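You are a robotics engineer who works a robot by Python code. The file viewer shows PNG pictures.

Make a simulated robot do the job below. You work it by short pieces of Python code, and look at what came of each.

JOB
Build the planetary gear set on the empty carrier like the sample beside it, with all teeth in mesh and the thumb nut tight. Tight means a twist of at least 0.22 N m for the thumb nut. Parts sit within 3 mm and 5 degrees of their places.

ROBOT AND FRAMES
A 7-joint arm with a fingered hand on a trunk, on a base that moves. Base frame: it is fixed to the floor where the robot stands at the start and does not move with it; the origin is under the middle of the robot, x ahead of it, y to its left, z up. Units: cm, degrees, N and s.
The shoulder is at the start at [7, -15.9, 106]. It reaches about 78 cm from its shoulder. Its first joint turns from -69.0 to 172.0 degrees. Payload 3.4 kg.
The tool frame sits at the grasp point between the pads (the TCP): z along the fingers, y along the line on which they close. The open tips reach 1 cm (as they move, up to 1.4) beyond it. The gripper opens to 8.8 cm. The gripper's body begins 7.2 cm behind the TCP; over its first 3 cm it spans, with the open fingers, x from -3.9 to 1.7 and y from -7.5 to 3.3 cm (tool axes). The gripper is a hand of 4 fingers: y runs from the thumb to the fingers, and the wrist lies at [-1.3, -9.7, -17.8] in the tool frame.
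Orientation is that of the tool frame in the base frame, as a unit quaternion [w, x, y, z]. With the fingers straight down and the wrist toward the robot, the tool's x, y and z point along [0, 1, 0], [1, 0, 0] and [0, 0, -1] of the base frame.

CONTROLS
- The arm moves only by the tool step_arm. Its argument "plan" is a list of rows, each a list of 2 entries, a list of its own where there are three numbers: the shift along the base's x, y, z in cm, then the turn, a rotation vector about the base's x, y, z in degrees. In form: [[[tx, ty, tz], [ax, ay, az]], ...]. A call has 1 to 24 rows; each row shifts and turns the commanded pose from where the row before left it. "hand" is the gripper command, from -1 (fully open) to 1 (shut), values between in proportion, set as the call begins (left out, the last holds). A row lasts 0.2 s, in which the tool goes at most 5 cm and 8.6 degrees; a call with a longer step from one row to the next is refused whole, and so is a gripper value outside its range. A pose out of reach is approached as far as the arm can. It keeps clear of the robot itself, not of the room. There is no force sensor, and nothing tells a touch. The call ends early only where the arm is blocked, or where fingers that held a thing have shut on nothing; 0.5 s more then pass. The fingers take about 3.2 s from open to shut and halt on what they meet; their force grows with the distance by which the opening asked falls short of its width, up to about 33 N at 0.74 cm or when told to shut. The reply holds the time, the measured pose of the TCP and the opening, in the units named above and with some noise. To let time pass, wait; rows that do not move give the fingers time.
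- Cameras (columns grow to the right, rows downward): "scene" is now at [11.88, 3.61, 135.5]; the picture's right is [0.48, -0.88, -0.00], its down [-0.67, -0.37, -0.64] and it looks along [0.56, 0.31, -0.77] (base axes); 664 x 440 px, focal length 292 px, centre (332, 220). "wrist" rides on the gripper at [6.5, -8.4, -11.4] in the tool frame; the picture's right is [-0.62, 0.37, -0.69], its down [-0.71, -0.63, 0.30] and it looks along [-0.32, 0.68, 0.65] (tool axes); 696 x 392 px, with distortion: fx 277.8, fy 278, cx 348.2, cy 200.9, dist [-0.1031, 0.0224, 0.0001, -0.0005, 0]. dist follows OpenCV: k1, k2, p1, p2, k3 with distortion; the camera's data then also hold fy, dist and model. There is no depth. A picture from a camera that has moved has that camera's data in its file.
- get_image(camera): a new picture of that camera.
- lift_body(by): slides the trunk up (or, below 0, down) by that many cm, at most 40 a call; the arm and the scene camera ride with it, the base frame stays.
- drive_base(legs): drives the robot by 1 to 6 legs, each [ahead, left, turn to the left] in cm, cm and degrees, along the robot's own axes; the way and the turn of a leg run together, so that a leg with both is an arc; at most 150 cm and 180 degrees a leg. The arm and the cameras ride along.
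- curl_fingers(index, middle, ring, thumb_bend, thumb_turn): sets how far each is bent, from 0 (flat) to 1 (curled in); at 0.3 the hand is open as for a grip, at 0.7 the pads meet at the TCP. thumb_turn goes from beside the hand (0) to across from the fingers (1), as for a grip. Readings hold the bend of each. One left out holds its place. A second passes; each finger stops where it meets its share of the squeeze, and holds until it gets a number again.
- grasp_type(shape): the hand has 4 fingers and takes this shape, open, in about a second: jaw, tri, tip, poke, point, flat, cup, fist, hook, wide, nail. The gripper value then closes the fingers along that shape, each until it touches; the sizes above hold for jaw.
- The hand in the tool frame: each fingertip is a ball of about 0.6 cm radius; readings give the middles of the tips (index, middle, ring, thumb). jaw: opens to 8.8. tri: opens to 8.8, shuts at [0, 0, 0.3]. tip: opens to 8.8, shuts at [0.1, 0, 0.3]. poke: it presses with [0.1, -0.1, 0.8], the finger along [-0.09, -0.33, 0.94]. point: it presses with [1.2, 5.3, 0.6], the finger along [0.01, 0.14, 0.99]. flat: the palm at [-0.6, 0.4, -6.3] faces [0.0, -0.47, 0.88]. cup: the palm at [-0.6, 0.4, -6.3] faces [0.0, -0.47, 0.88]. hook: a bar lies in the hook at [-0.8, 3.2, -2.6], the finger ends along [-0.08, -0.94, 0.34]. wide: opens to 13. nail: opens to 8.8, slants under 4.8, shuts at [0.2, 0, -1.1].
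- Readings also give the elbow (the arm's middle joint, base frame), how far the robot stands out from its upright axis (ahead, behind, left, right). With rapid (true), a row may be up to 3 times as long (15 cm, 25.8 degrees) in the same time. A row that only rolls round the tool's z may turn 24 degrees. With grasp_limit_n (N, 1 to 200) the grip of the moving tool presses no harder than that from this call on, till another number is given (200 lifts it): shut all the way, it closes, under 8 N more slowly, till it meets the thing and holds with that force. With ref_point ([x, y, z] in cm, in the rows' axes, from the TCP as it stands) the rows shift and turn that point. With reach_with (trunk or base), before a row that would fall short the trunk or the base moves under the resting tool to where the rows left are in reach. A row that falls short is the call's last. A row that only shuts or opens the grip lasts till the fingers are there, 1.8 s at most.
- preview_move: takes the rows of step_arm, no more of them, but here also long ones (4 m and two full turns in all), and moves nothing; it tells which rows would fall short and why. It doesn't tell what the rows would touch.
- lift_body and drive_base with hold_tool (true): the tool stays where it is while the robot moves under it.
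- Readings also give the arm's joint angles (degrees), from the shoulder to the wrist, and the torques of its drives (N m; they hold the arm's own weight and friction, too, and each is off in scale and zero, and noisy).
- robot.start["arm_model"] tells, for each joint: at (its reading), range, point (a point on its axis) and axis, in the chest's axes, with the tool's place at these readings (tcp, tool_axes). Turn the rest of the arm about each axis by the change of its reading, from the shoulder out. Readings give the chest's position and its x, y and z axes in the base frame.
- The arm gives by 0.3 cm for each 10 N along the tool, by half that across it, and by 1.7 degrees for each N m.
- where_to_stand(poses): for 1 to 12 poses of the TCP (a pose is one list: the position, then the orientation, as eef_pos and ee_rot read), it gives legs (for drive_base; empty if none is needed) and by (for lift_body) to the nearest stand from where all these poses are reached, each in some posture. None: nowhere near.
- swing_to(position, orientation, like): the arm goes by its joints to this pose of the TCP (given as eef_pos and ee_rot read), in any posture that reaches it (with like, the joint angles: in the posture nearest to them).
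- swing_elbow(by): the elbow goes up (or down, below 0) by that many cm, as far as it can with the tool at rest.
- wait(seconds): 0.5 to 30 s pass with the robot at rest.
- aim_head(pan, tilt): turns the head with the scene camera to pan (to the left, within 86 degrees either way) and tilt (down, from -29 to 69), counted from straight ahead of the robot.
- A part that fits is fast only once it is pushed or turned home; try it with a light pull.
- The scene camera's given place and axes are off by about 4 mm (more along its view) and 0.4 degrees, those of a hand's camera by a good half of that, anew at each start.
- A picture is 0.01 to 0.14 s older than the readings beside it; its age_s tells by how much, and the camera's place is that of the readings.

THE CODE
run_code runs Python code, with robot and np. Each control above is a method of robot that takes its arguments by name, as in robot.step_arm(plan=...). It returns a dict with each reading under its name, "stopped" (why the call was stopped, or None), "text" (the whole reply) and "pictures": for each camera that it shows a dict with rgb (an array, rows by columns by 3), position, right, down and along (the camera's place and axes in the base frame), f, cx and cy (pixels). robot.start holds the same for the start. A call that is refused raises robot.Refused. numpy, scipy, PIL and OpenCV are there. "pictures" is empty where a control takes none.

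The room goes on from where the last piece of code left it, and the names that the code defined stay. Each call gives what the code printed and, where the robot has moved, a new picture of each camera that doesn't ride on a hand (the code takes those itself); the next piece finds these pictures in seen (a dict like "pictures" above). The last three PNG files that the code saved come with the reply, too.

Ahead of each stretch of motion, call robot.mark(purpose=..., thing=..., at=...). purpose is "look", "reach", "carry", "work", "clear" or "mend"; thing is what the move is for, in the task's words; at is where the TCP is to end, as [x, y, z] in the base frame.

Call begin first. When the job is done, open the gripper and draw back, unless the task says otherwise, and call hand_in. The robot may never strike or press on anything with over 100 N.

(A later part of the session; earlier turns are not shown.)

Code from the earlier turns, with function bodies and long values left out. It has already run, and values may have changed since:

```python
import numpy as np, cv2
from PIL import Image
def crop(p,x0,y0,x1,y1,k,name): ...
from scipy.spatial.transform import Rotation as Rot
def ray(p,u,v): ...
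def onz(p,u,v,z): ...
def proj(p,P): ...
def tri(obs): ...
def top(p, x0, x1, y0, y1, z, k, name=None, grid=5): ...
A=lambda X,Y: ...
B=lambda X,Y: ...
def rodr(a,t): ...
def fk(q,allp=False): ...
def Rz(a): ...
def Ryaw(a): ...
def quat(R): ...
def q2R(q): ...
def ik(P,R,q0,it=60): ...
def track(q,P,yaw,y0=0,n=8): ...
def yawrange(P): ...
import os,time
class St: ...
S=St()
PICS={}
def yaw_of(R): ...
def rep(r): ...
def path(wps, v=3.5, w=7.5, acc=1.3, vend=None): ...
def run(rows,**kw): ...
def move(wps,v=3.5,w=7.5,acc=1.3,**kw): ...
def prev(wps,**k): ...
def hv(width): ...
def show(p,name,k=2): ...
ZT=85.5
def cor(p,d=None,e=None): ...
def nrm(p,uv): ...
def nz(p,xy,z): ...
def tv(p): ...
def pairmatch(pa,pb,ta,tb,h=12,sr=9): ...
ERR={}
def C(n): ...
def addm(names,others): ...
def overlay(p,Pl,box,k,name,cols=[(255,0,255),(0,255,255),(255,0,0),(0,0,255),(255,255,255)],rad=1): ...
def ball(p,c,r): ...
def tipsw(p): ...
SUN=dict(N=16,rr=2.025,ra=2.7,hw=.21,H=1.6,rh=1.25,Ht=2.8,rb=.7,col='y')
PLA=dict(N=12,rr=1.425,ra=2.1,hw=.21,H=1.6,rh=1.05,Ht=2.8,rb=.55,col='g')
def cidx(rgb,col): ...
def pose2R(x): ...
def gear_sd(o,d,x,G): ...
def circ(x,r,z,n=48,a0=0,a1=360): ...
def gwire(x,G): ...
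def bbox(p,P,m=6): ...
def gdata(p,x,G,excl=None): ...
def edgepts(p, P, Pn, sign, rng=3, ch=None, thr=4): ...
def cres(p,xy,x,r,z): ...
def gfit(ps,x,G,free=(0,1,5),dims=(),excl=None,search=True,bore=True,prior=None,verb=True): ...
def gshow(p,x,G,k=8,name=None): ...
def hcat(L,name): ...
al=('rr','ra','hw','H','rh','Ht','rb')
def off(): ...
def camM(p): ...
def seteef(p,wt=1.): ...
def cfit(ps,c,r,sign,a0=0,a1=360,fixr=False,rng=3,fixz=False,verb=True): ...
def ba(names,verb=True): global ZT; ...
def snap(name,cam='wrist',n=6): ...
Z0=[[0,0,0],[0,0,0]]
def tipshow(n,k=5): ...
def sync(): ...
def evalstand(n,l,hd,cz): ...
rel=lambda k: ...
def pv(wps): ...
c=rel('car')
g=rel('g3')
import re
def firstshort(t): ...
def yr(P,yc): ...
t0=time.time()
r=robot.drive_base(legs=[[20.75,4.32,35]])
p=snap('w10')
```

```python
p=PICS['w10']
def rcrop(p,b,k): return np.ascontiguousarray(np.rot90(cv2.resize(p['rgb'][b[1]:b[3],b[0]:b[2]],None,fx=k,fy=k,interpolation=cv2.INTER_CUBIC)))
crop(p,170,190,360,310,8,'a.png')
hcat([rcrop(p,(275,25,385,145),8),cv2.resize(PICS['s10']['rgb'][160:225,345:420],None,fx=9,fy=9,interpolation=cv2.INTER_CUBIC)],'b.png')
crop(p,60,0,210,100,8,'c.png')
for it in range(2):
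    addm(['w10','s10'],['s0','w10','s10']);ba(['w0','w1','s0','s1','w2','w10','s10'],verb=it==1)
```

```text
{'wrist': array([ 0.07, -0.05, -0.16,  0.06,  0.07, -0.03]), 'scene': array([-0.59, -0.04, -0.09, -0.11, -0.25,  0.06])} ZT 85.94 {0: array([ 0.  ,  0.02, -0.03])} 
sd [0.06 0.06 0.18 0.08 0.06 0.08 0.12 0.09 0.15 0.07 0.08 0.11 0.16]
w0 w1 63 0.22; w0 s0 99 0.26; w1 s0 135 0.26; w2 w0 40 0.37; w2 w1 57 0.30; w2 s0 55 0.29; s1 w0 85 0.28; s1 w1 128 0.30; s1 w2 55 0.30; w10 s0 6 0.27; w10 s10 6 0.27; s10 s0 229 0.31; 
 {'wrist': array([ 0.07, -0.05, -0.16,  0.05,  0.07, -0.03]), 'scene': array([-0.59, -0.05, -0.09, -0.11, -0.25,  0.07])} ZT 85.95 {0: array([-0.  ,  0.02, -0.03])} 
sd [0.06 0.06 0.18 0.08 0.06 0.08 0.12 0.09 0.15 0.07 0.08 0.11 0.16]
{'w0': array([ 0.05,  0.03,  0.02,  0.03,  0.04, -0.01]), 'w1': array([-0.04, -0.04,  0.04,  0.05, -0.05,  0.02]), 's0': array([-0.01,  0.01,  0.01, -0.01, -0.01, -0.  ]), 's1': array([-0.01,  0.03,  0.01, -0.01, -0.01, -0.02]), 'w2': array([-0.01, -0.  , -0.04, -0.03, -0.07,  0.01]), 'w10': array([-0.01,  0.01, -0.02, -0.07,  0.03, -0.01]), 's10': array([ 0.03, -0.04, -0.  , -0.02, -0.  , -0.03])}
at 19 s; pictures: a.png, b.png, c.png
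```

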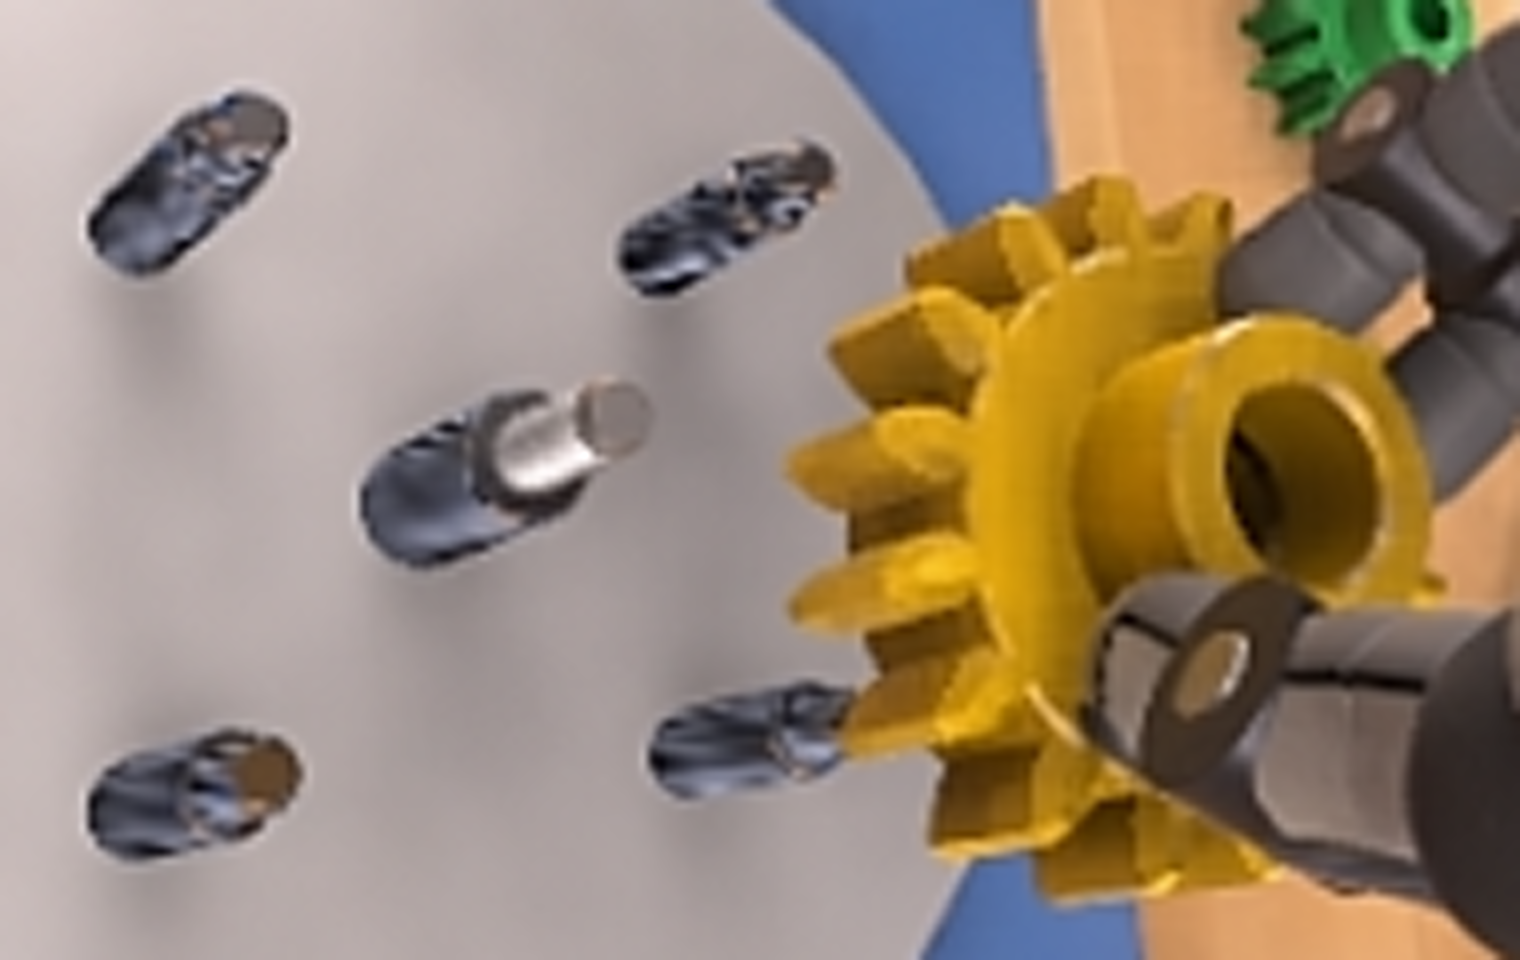

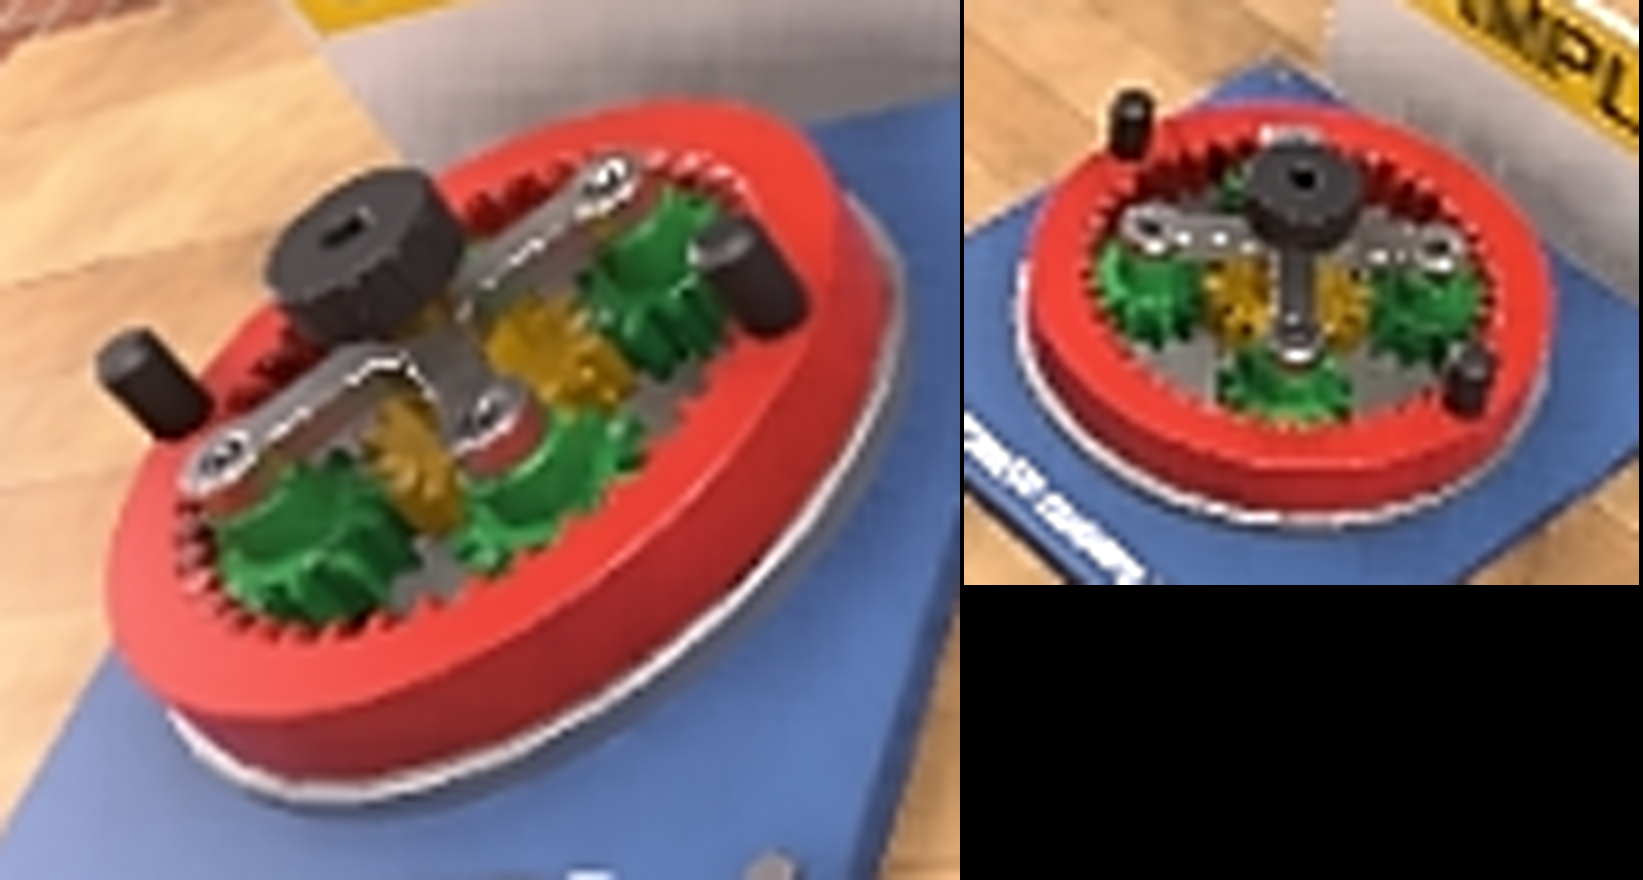

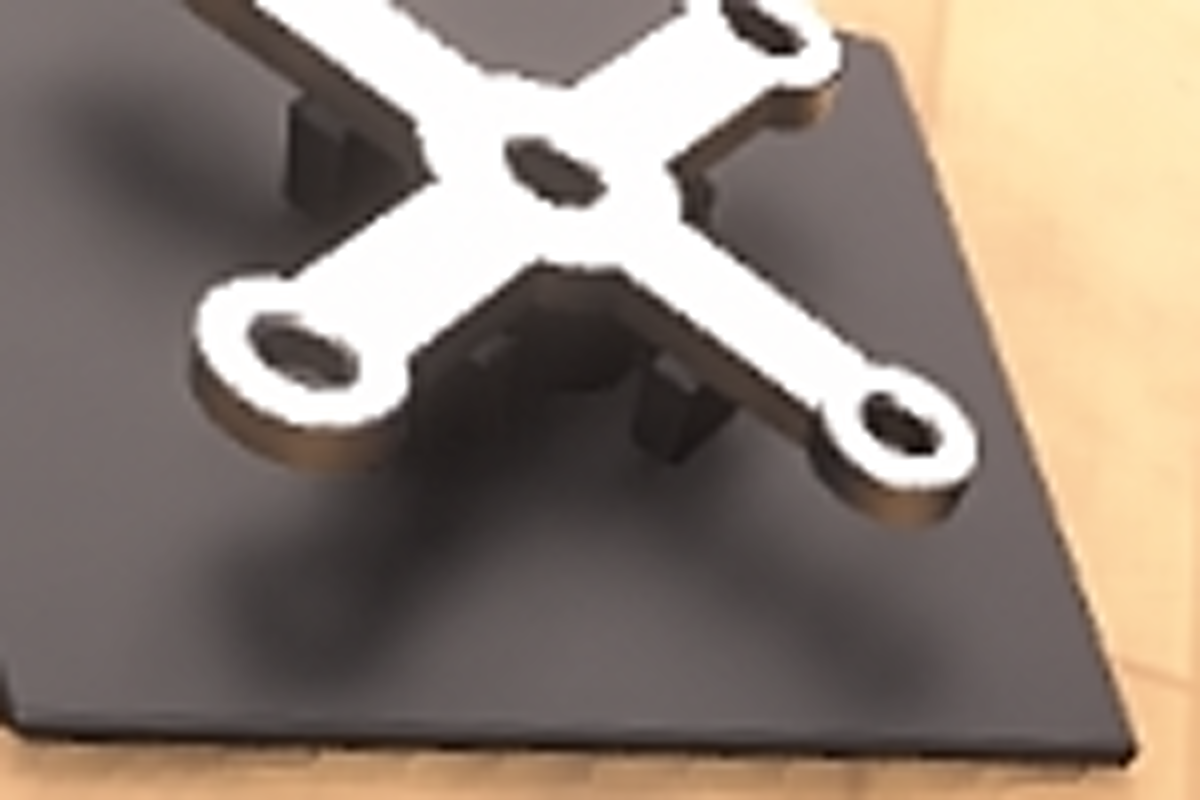

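```python
for n in PICS:PICS[n]['stand']=0
S.stand=0
w10,s10,s0=C('w10'),C('s10'),C('s0')
W=lambda X,Y:(170+X/8,190+Y/8)
print('post top',tri([(w10,*W(617,418)),(s0,*A(684,492))]))
tops=[W(255,124),W(809,166),W(268,771)];bases=[W(135,229),W(662,255),W(133,812),W(692,753),W(420,505)]
for z in(89.5,90,90.5,91):
    P=[onz(w10,*u,z) for u in tops];print(z,np.array(P)[:,:2].ravel(),np.linalg.norm(P[1]-P[2]),(P[1]+P[2])/2)
for z in(87,87.3,87.6):
    P=[onz(w10,*u,z) for u in bases];print(z,np.array(P)[:,:2].ravel(),np.linalg.norm(P[1]-P[2]),np.linalg.norm(P[0]-P[3]))
c0=onz(w10,*bases[4],87.3)
v=cfit([w10,s10,s0],c0,8,-1,rng=5)
hcat([overlay(p,[circ(v[:3],v[3],0,120),v[:3]+np.outer(np.arange(0,6),[0,0,1])],bbox(p,circ(v[:3],v[3],0),10),k,None) for p,k in((w10,4),(s10,7),(s0,7))],'a.png')
```

```text
post top (array([51.37, 37.76, 92.8 ]), [np.float64(0.015631390646343113), np.float64(0.015631390646337652)])
89.5 [48.31 40.91 54.66 42.42 49.8  34.56] 9.238166967117914 [52.23 38.49 89.5 ]
90 [48.2  40.71 54.4  42.19 49.66 34.5 ] 9.038572893088125 [52.03 38.34 90.  ]
90.5 [48.08 40.51 54.15 41.96 49.51 34.43] 8.838978819058319 [51.83 38.2  90.5 ]
91 [47.97 40.31 53.9  41.72 49.36 34.37] 8.63938474502853 [51.63 38.05 91.  ]
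87 [47.93 40.33 54.05 41.76 49.28 34.28 55.39 35.72 51.62 38.01] 8.870361375344855 8.772298932198245
87.3 [47.87 40.23 53.92 41.64 49.2  34.25 55.25 35.67 51.52 37.93] 8.766583660762468 8.669668487248462
87.6 [47.81 40.13 53.79 41.52 49.13 34.22 55.1  35.62 51.42 37.86] 8.662805946180079 8.567038042298677
circle [51.41 37.83 87.73  8.18] [55, 57, 59] med 0.19
at 19 s; pictures: none, as the robot has not moved
```

View /workdir/runs/start0/a.png

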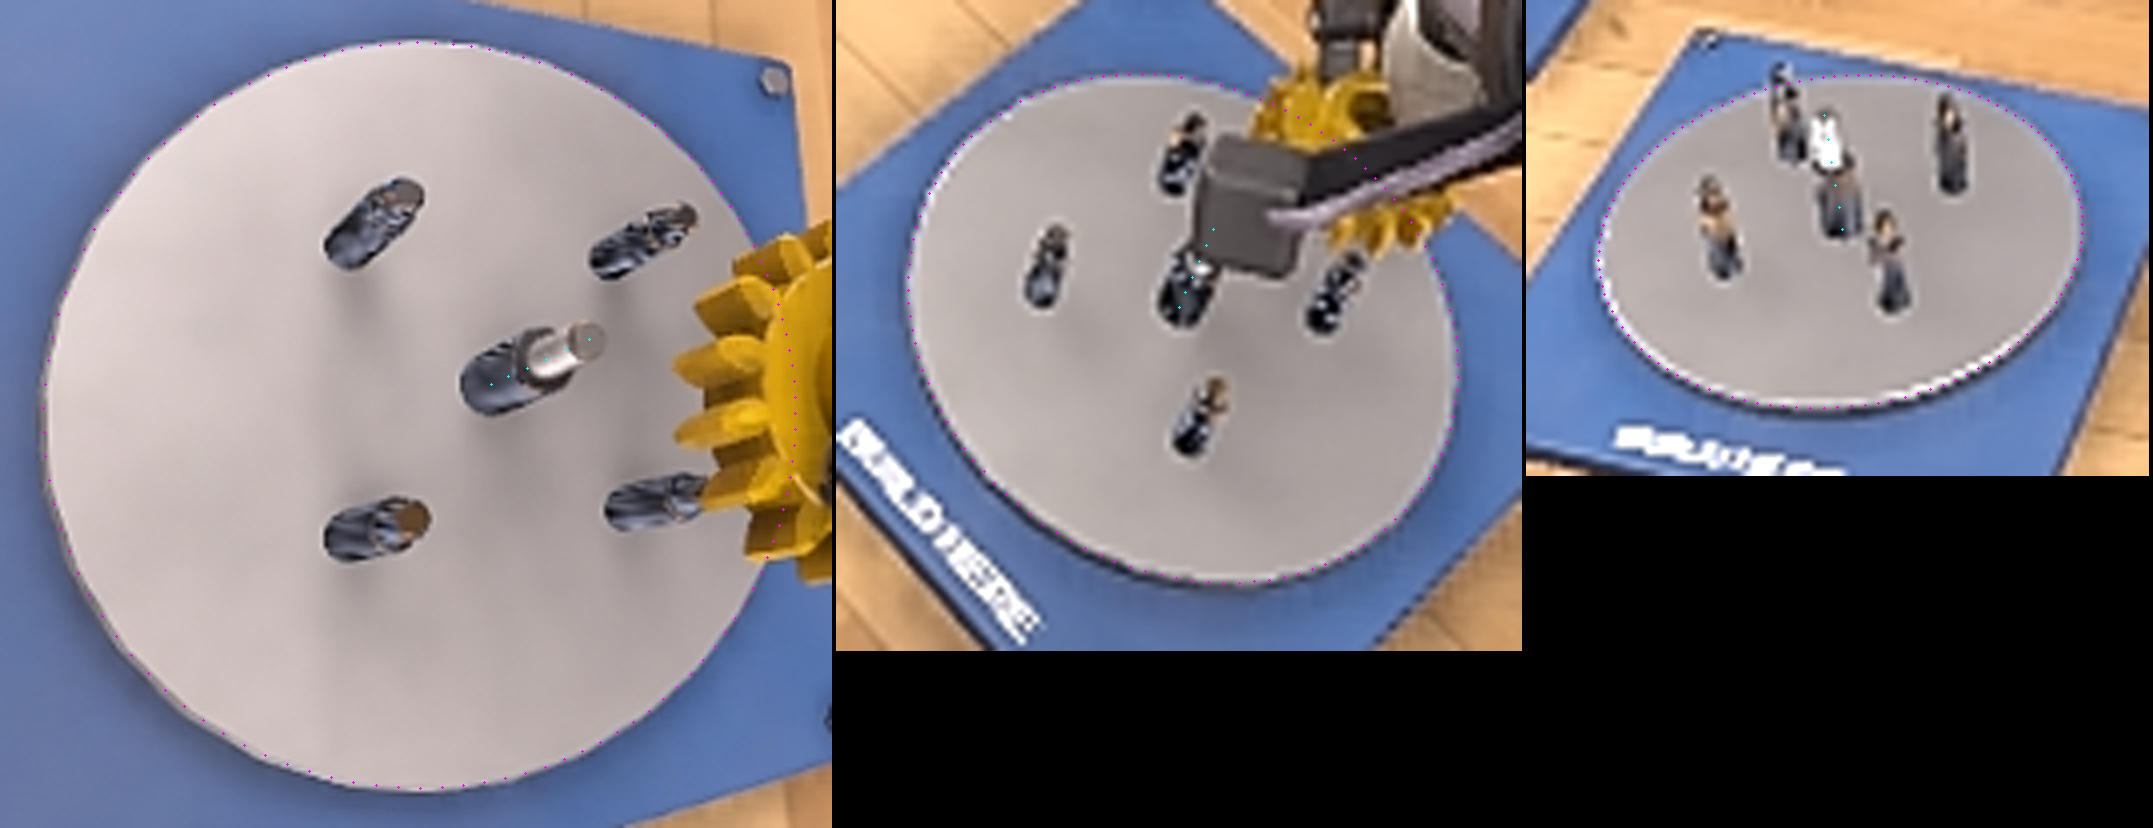

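```python
def hcat(L,name):
    H=max(a.shape[0] for a in L);im=np.hstack([np.pad(a,((0,H-a.shape[0]),(0,4),(0,0))) for a in L])
    if im.shape[1]>1600: k=1600/im.shape[1];im=cv2.resize(im,None,fx=k,fy=k,interpolation=cv2.INTER_AREA)
    Image.fromarray(im).save(name)
def segd(uv,a,b):
    t=np.clip((uv-a)@(b-a)/((b-a)@(b-a)),0,1);return np.linalg.norm(uv-a-t[:,None]*(b-a),axis=1)
def handmask(p,uv):
    if p['cam']!='wrist':return np.zeros(len(uv),bool)
    t=proj(p,tipsw(p))
    return (segd(uv,t[3],t[3]+[60,-2])<16.5)|(segd(uv,t[0],t[0]+[40,-28])<13.5)|(segd(uv,t[1],t[1]+[40,-28])<13.5)|(segd(uv,np.array([392,268.]),np.array([430,240.]))<36)
def gdata(p,x,G,excl=None):
    b=bbox(p,np.vstack(gwire(x,G)),12);U,V=np.meshgrid(np.arange(b[0],b[2])+.5,np.arange(b[1],b[3])+.5);uv=np.stack([U.ravel(),V.ravel()],1)
    xy=nrm(p,uv);d=p['along']+xy[:,:1]*p['right']+xy[:,1:]*p['down'];m=cidx(p['rgb'][b[1]:b[3],b[0]:b[2]],G['col']).ravel()
    k=(abs(gear_sd(p['position'],d,x,G))<.45)&~handmask(p,uv)
    if excl is not None:k&=~excl(uv,p['position'],d)
    return p['position'],d[k],m[k],np.linalg.norm(p['position']-x[:3])/p['f']
_edge=edgepts
def edgepts(p,*a,**k):
    e=_edge(p,*a,**k)
    if p['cam']=='wrist' and len(e):
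        t=proj(p,tipsw(p));e=e[segd(e,t[3],t[3]+[60,2])>13]
    return e
xs,G=gfit([C('w0'),C('w1'),C('w2')],[62.8,-10.46,ZT,0,0,-6],dict(SUN,H=1.7,Ht=2.75,rh=1.2),free=(0,1,5),dims=('rr','ra','hw','H','Ht','rb'))
xg1,G1=gfit([C('w0'),C('w1')],[52.9,-10.3,ZT,0,0,0],dict(PLA,H=1.6,Ht=2.75),free=(0,1,5),dims=al)
xg2,G2=gfit([C('w1'),C('w2')],[68.8,7.3,ZT,0,0,0],dict(PLA,H=1.6,Ht=2.75),free=(0,1,5),dims=al)
hcat([gshow(C('w2'),xs,G,7),gshow(C('w1'),xg2,G2),gshow(C('w2'),xg2,G2)],'a.png')
```

```text
fit [ 62.85 -10.44  85.95   0.     0.    -5.84] {'rr': np.float64(2.109), 'ra': np.float64(2.648), 'hw': np.float64(0.308), 'H': np.float64(1.441), 'Ht': np.float64(2.718), 'rb': np.float64(0.721)} rms 0.125
fit [ 52.96 -10.22  85.95   0.     0.     7.04] {'rr': np.float64(1.443), 'ra': np.float64(1.977), 'hw': np.float64(0.201), 'H': np.float64(1.597), 'rh': np.float64(1.056), 'Ht': np.float64(2.75), 'rb': np.float64(0.527)} rms 0.144
fit [68.76  7.33 85.95  0.    0.   10.05] {'rr': np.float64(1.528), 'ra': np.float64(2.018), 'hw': np.float64(0.335), 'H': np.float64(1.377), 'rh': np.float64(1.007), 'Ht': np.float64(2.628), 'rb': np.float64(0.534)} rms 0.203
at 19 s; pictures: a.png
```

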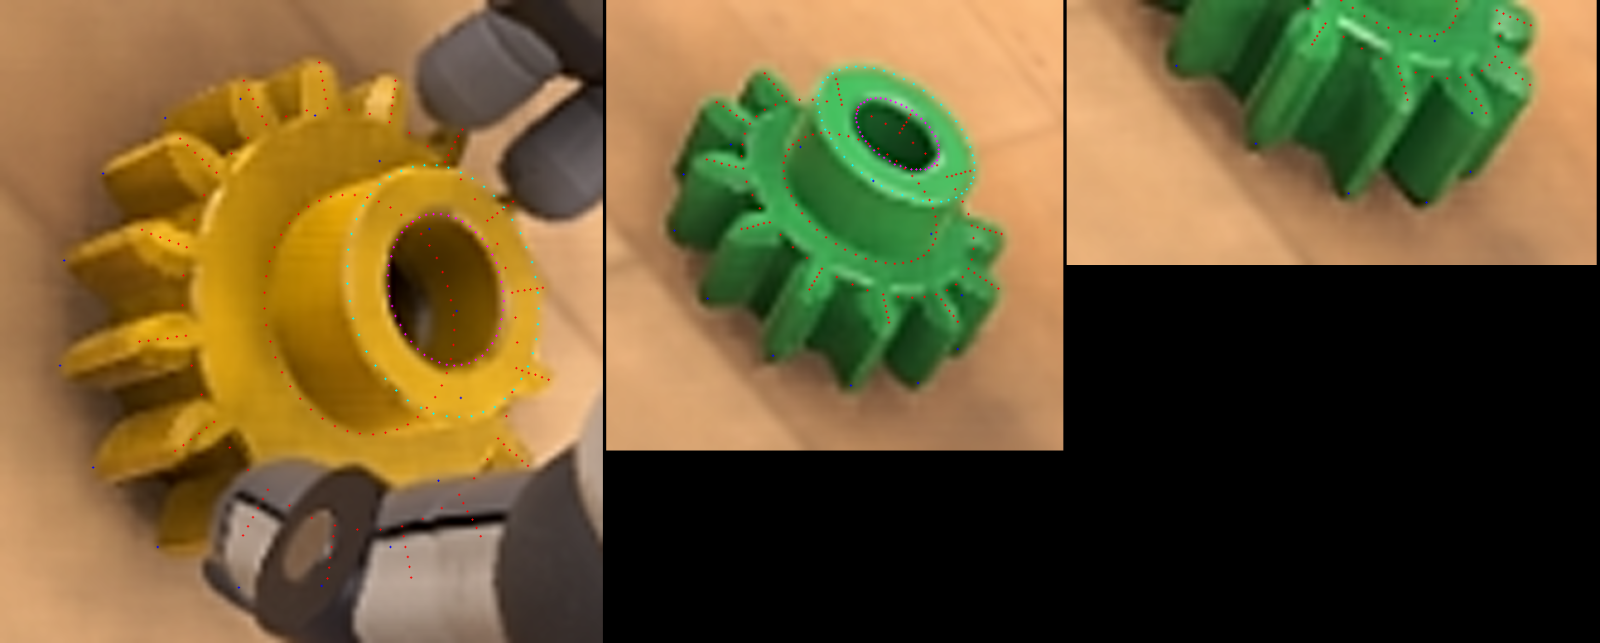

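```python
SUN.update(rr=2.1,ra=2.65,hw=.3,H=1.45,rh=1.21,Ht=2.72,rb=.72);PLA.update(rr=1.48,ra=2.02,hw=.27,H=1.45,rh=1.02,Ht=2.7,rb=.527)
def toolof(n):
    p=PICS[n];r=p['r'];R=q2R(r['ee_rot']);P=np.array(r['eef_pos'],float);e=ERR.get(n)
    if e is not None:
        dR=Rot.from_rotvec(e[3:],degrees=True).as_matrix();P=p['position']+e[:3]+dR@(P-p['position']);R=dR@R
    return P,R
def inhand(n,G,t0=(0,.1,2.7),sig=(1,1,.03,.3,.3,1e3),k=7):
    p=C(n);P,R=toolof(n);x=np.r_[P+R@np.array(t0),0,0,0];x0=x.copy()
    x,_=gfit([p],x,G,verb=False)
    x0[5]=x[5]
    x,_=gfit([p],x,G,free=range(6),search=False,prior=(x0,np.array(sig)),verb=False)
    t=R.T@(x[:3]-P);ax=R.T@pose2R(x)[:,2]
    print(n,'world',x,'| tool: foot',t,'top',t+ax*G['Ht'],'phase-yaw %.1f'%((x[5]-yaw_of(R))%(360/G['N'])))
    return x,t,gshow(p,x,G,k)
L=[inhand(n,SUN,sig=(1,1,.1,1,1,1e3)) for n in('w8','w9','w10')]
hcat([l[2] for l in L],'a.png')
```

```text
w8 world [ 62.67 -10.32  85.93   0.33   0.58  -2.47] | tool: foot [0.06 0.14 2.67] top [ 0.05  0.15 -0.05] phase-yaw 4.9
w9 world [ 62.59 -10.44  88.91  -1.95   0.2   -5.63] | tool: foot [-0.05  0.19  2.72] top [ 0.04  0.21 -0.  ] phase-yaw 1.8
w10 world [53.11 35.98 98.18  0.11 -0.26 -1.74] | tool: foot [-0.1   0.33  2.92] top [-0.09  0.32  0.2 ] phase-yaw 5.7
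at 19 s; pictures: a.png
```

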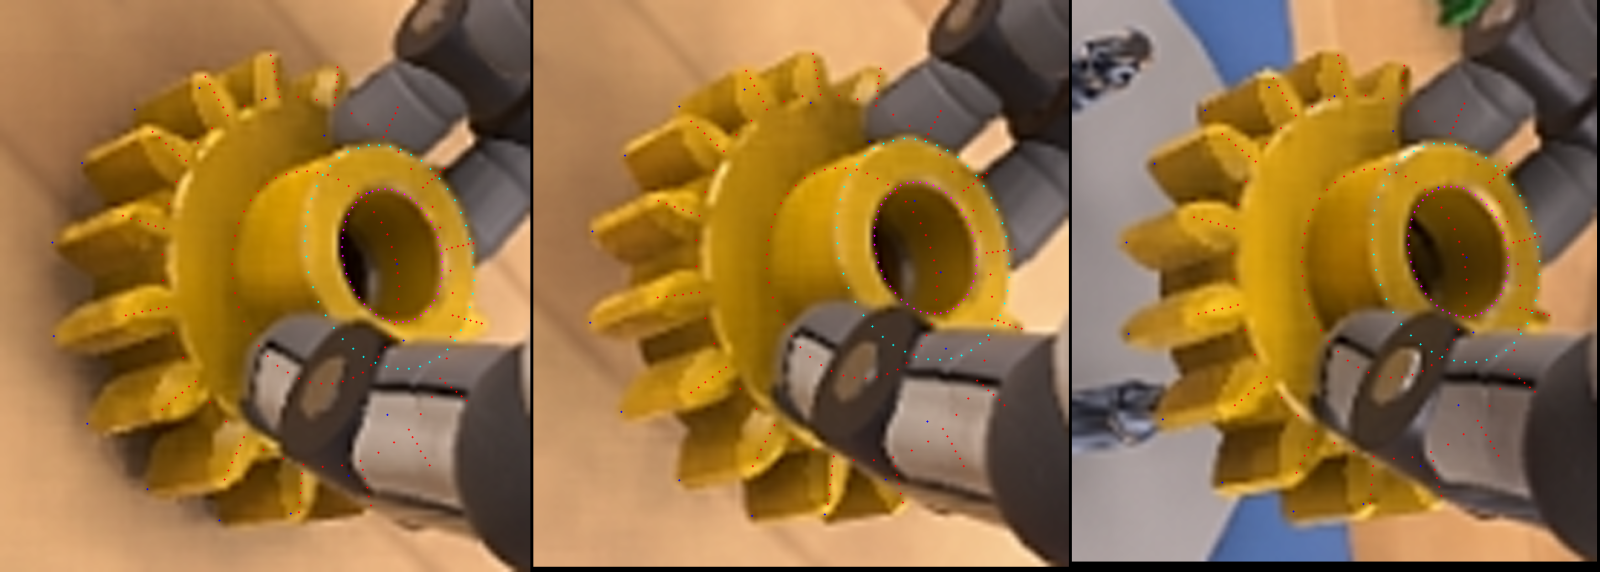

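```python
CC=np.array([51.41,37.83,87.73]);ts=np.array([.04,.17,2.7])
robot.mark(purpose='carry',thing='sun gear',at=[51.4,37.7,90.4])
R=Ryaw(98)
move([(CC+[0,0,5.9]-R@ts,98)],v=2.5,w=7.5)
snap('w11');snap('s11','scene')
show(PICS['w11'],'a.png')
x,t,im=inhand('w11',SUN,ts)
p=C('w11');v=cfit([p],CC,8.18,-1,rng=5,fixr=True,fixz=True);v=cfit([p],CC,8.18,-1,rng=5,fixr=True)
q=C('s11');hcat([im,overlay(q,gwire(x,SUN)+[circ(CC,8.18,0)],bbox(q,circ(CC,9,0),15),7,None)],'b.png')
```

```text
t 21.0 stop None pos [51.67, 37.67, 96.25] err [ 0.2   0.   -0.08] yaw 97.8 roterr [-0.23 -0.02 -0.2 ] w 1.65
   q [141.3, 11.1, 26.9, 118.5, -141.5, 5.9, 90.1] tau [9.67, 1.32, 2.31, -2.95, 0.01, 0.1, -0.17] elbow [51.21, 9.3, 136.33] chest z 115.94
   tips [[0.74, 1.5, 0.29], [-0.79, 1.43, 0.29], [-2.12, -0.33, -5.46], [0.01, -1.36, 0.15]]
w11 world [ 51.69  37.93  93.37  -0.49  -0.49 -10.95] | tool: foot [-0.06  0.27  2.88] top [-0.04  0.28  0.16] phase-yaw 3.8
circle [51.48 37.82 87.73  8.18] [50] med 0.28
circle [51.46 37.79 87.79  8.18] [52] med 0.33
at 21 s; pictures: scene, a.png, b.png
```

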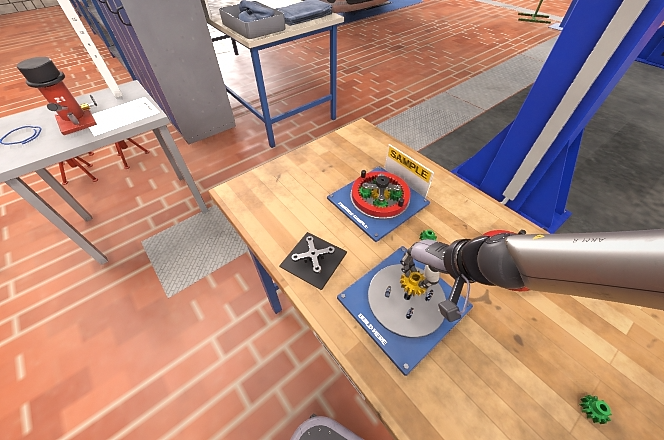

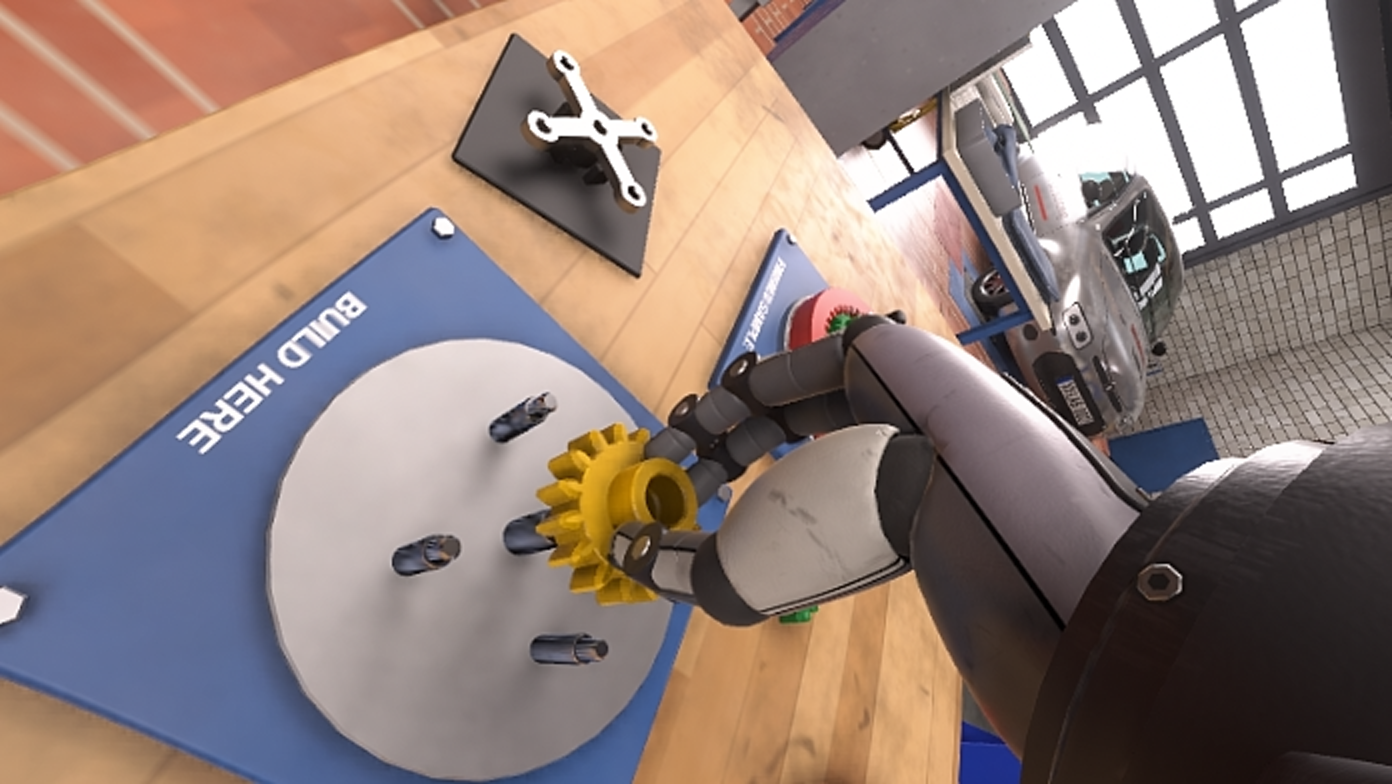

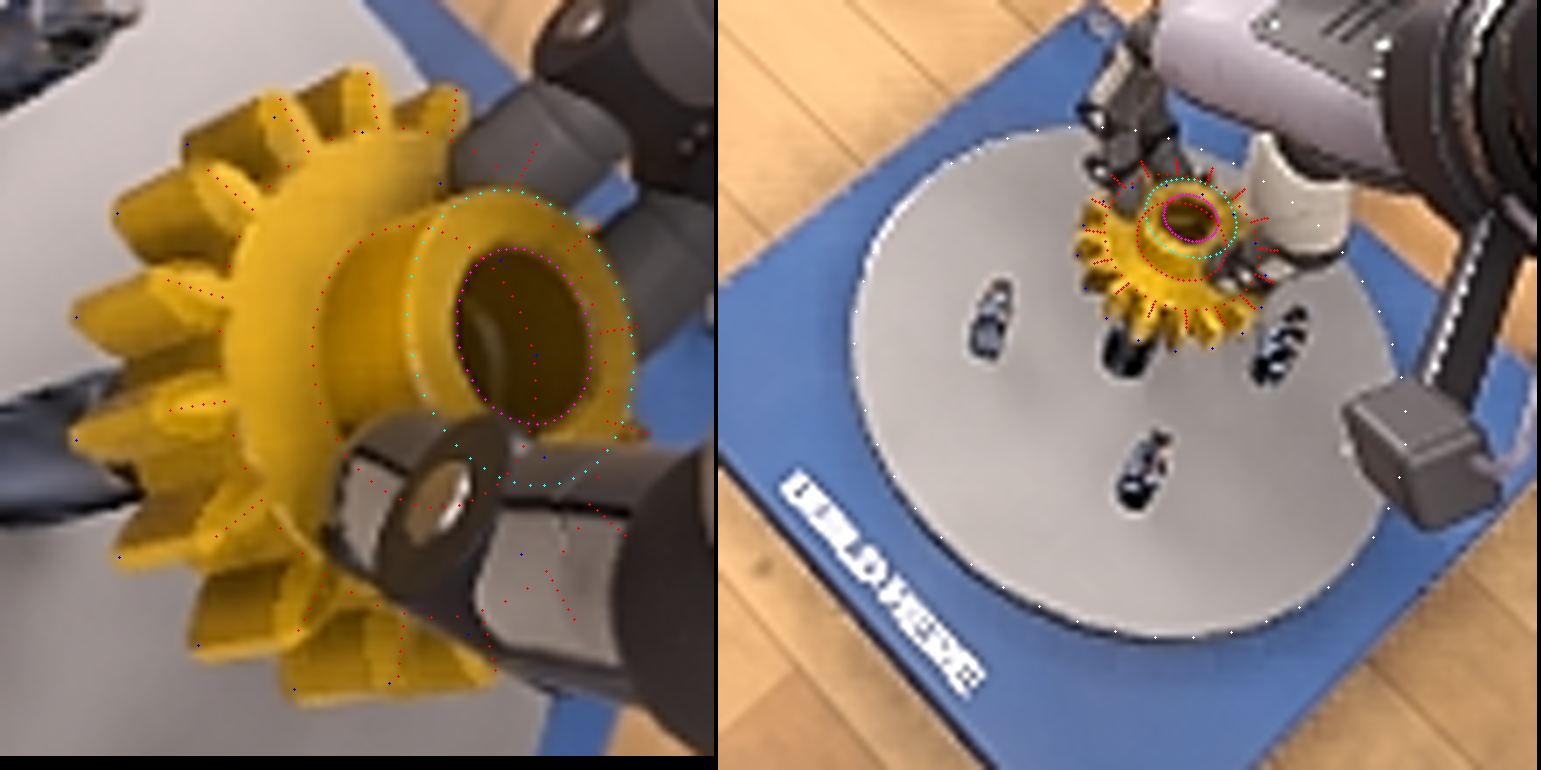

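```python
P1=S.P+[-.16,-.04,-.4]
move([(P1,None),([P1[0],P1[1],90.1+2.7],None)],v=1.0,acc=.45)
snap('w12');x,t,im=inhand('w12',SUN,ts)
p=C('w12');v=cfit([p],CC,8.18,-1,rng=5,fixr=True,fixz=True)
hcat([im,tipshow('w12')],'a.png')
```

```text
t 22.5 stop None pos [51.44, 37.86, 92.65] err [ 0.13  0.23 -0.15] yaw 97.8 roterr [-0.11 -0.12 -0.2 ] w 1.65
   q [133.1, 14.1, 29.3, 117.8, -142.4, -0.2, 85.7] tau [10.0, 1.05, 3.17, -2.26, -0.02, -0.02, -0.19] elbow [54.15, 9.42, 133.09] chest z 115.94
   tips [[0.74, 1.5, 0.29], [-0.79, 1.43, 0.29], [-2.12, -0.33, -5.46], [0.01, -1.36, 0.15]]
w12 world [51.45 38.12 89.73 -1.58  0.53 -9.98] | tool: foot [-0.04  0.27  2.92] top [-0.08  0.33  0.2 ] phase-yaw 4.7
circle [51.4  37.96 87.73  8.18] [45] med 0.50
at 23 s; pictures: scene, a.png
```

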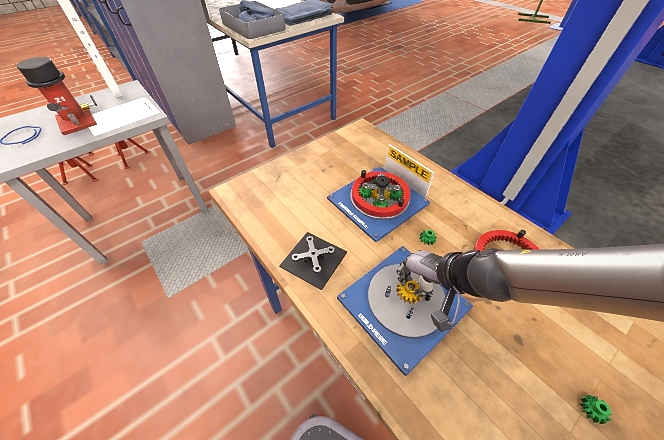

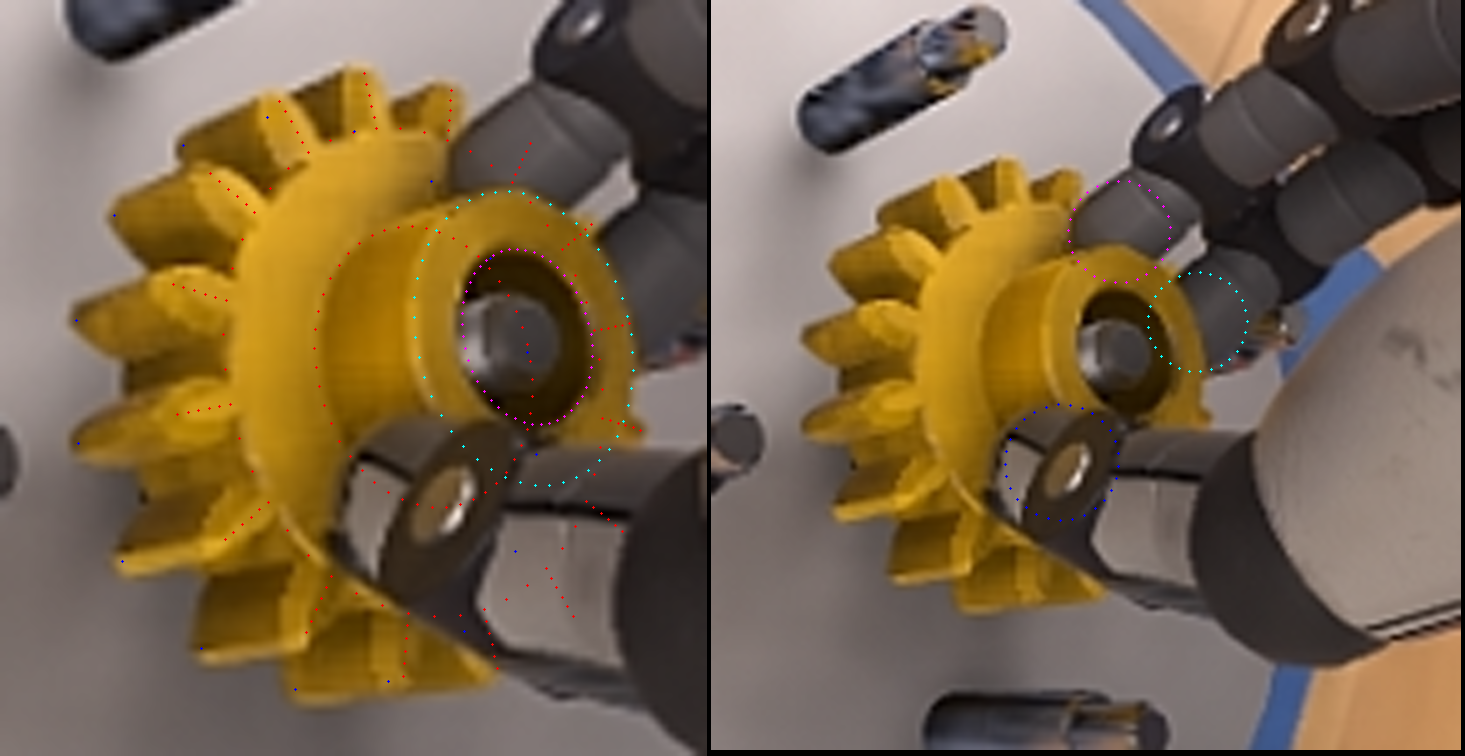

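```python
move([([S.P[0],S.P[1]-.04,90.5],None)],v=1.0,acc=.45)
snap('w13')
robot.mark(purpose='clear',thing='sun gear',at=[51.4,37.7,97])
run([Z0],hand=hv(3.4))
snap('w14')
hcat([tipshow('w13'),tipshow('w14')],'a.png');show(PICS['w14'],'b.png')
addm(['w11','w12','w14'],['s0','s10','w10','w11','w12','w14']);ba(['w0','w1','s0','s1','w2','w10','s10','w11','w12','w14'])
```

```text
t 23.9 stop None pos [51.56, 37.75, 90.62] err [0.25 0.16 0.12] yaw 97.7 roterr [ 0.01 -0.11 -0.32] w 1.66
   q [127.8, 16.0, 30.9, 116.8, -143.7, -3.6, 83.3] tau [8.22, 0.34, 1.94, -1.12, 0.0, 0.01, -0.25] elbow [55.9, 9.23, 130.87] chest z 116.11
   tips [[0.74, 1.5, 0.29], [-0.79, 1.43, 0.29], [-2.12, -0.33, -5.46], [0.01, -1.36, 0.15]]
t 25.5 stop None pos [51.42, 37.72, 90.5] err [0.11 0.13 0.  ] yaw 97.7 roterr [ 0.01 -0.11 -0.32] w 3.65
   q [127.5, 16.2, 31.0, 116.9, -143.9, -3.8, 83.2] tau [9.4, 0.41, 2.21, -1.08, 0.01, -0.02, -0.18] elbow [55.67, 9.38, 130.29] chest z 116.1
   tips [[0.76, 2.46, 0.36], [-0.66, 2.35, 0.22], [-2.08, -0.61, -4.72], [0.04, -2.29, 0.19]]
w0 w1 63 0.23; w0 s0 99 0.26; w1 s0 135 0.25; w2 w0 40 0.37; w2 w1 57 0.30; w2 s0 55 0.29; s1 w0 85 0.28; s1 w1 128 0.29; s1 w2 55 0.30; w10 s0 6 0.28; w10 s10 6 0.26; s10 s0 229 0.31; w11 s0 18 0.38; w11 s10 19 0.35; w11 w10 3 1.08; w11 w12 9 0.28; w12 s0 5 0.41; w12 w14 3 0.33; 
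 {'wrist': array([ 0.06, -0.06, -0.16,  0.04,  0.11,  0.01]), 'scene': array([-0.61, -0.05, -0.1 , -0.11, -0.24,  0.07])} ZT 85.94 {} 
sd [0.05 0.05 0.1  0.06 0.05 0.05 0.06 0.07 0.08 0.06 0.06 0.08 0.12]
{'w0': array([0.04, 0.03, 0.03, 0.03, 0.05, 0.02]), 'w1': array([-0.03, -0.04,  0.05,  0.04, -0.04,  0.04]), 's0': array([-0.  ,  0.02,  0.01, -0.  , -0.01, -0.  ]), 's1': array([-0.  ,  0.04,  0.  , -0.  , -0.01, -0.03]), 'w2': array([-0.01, -0.  , -0.03, -0.03, -0.06,  0.03]), 'w10': array([-0.  ,  0.01, -0.02, -0.09,  0.02,  0.04]), 's10': array([ 0.04, -0.05,  0.  , -0.02, -0.01, -0.01]), 'w11': array([-0.02,  0.06, -0.06,  0.04,  0.04,  0.02]), 'w12': array([ 0.01, -0.05,  0.02, -0.  , -0.01, -0.1 ]), 'w14': array([ 0.01, -0.01,  0.  ,  0.01,  0.  , -0.04])}
at 26 s; pictures: scene, a.png, b.png
```

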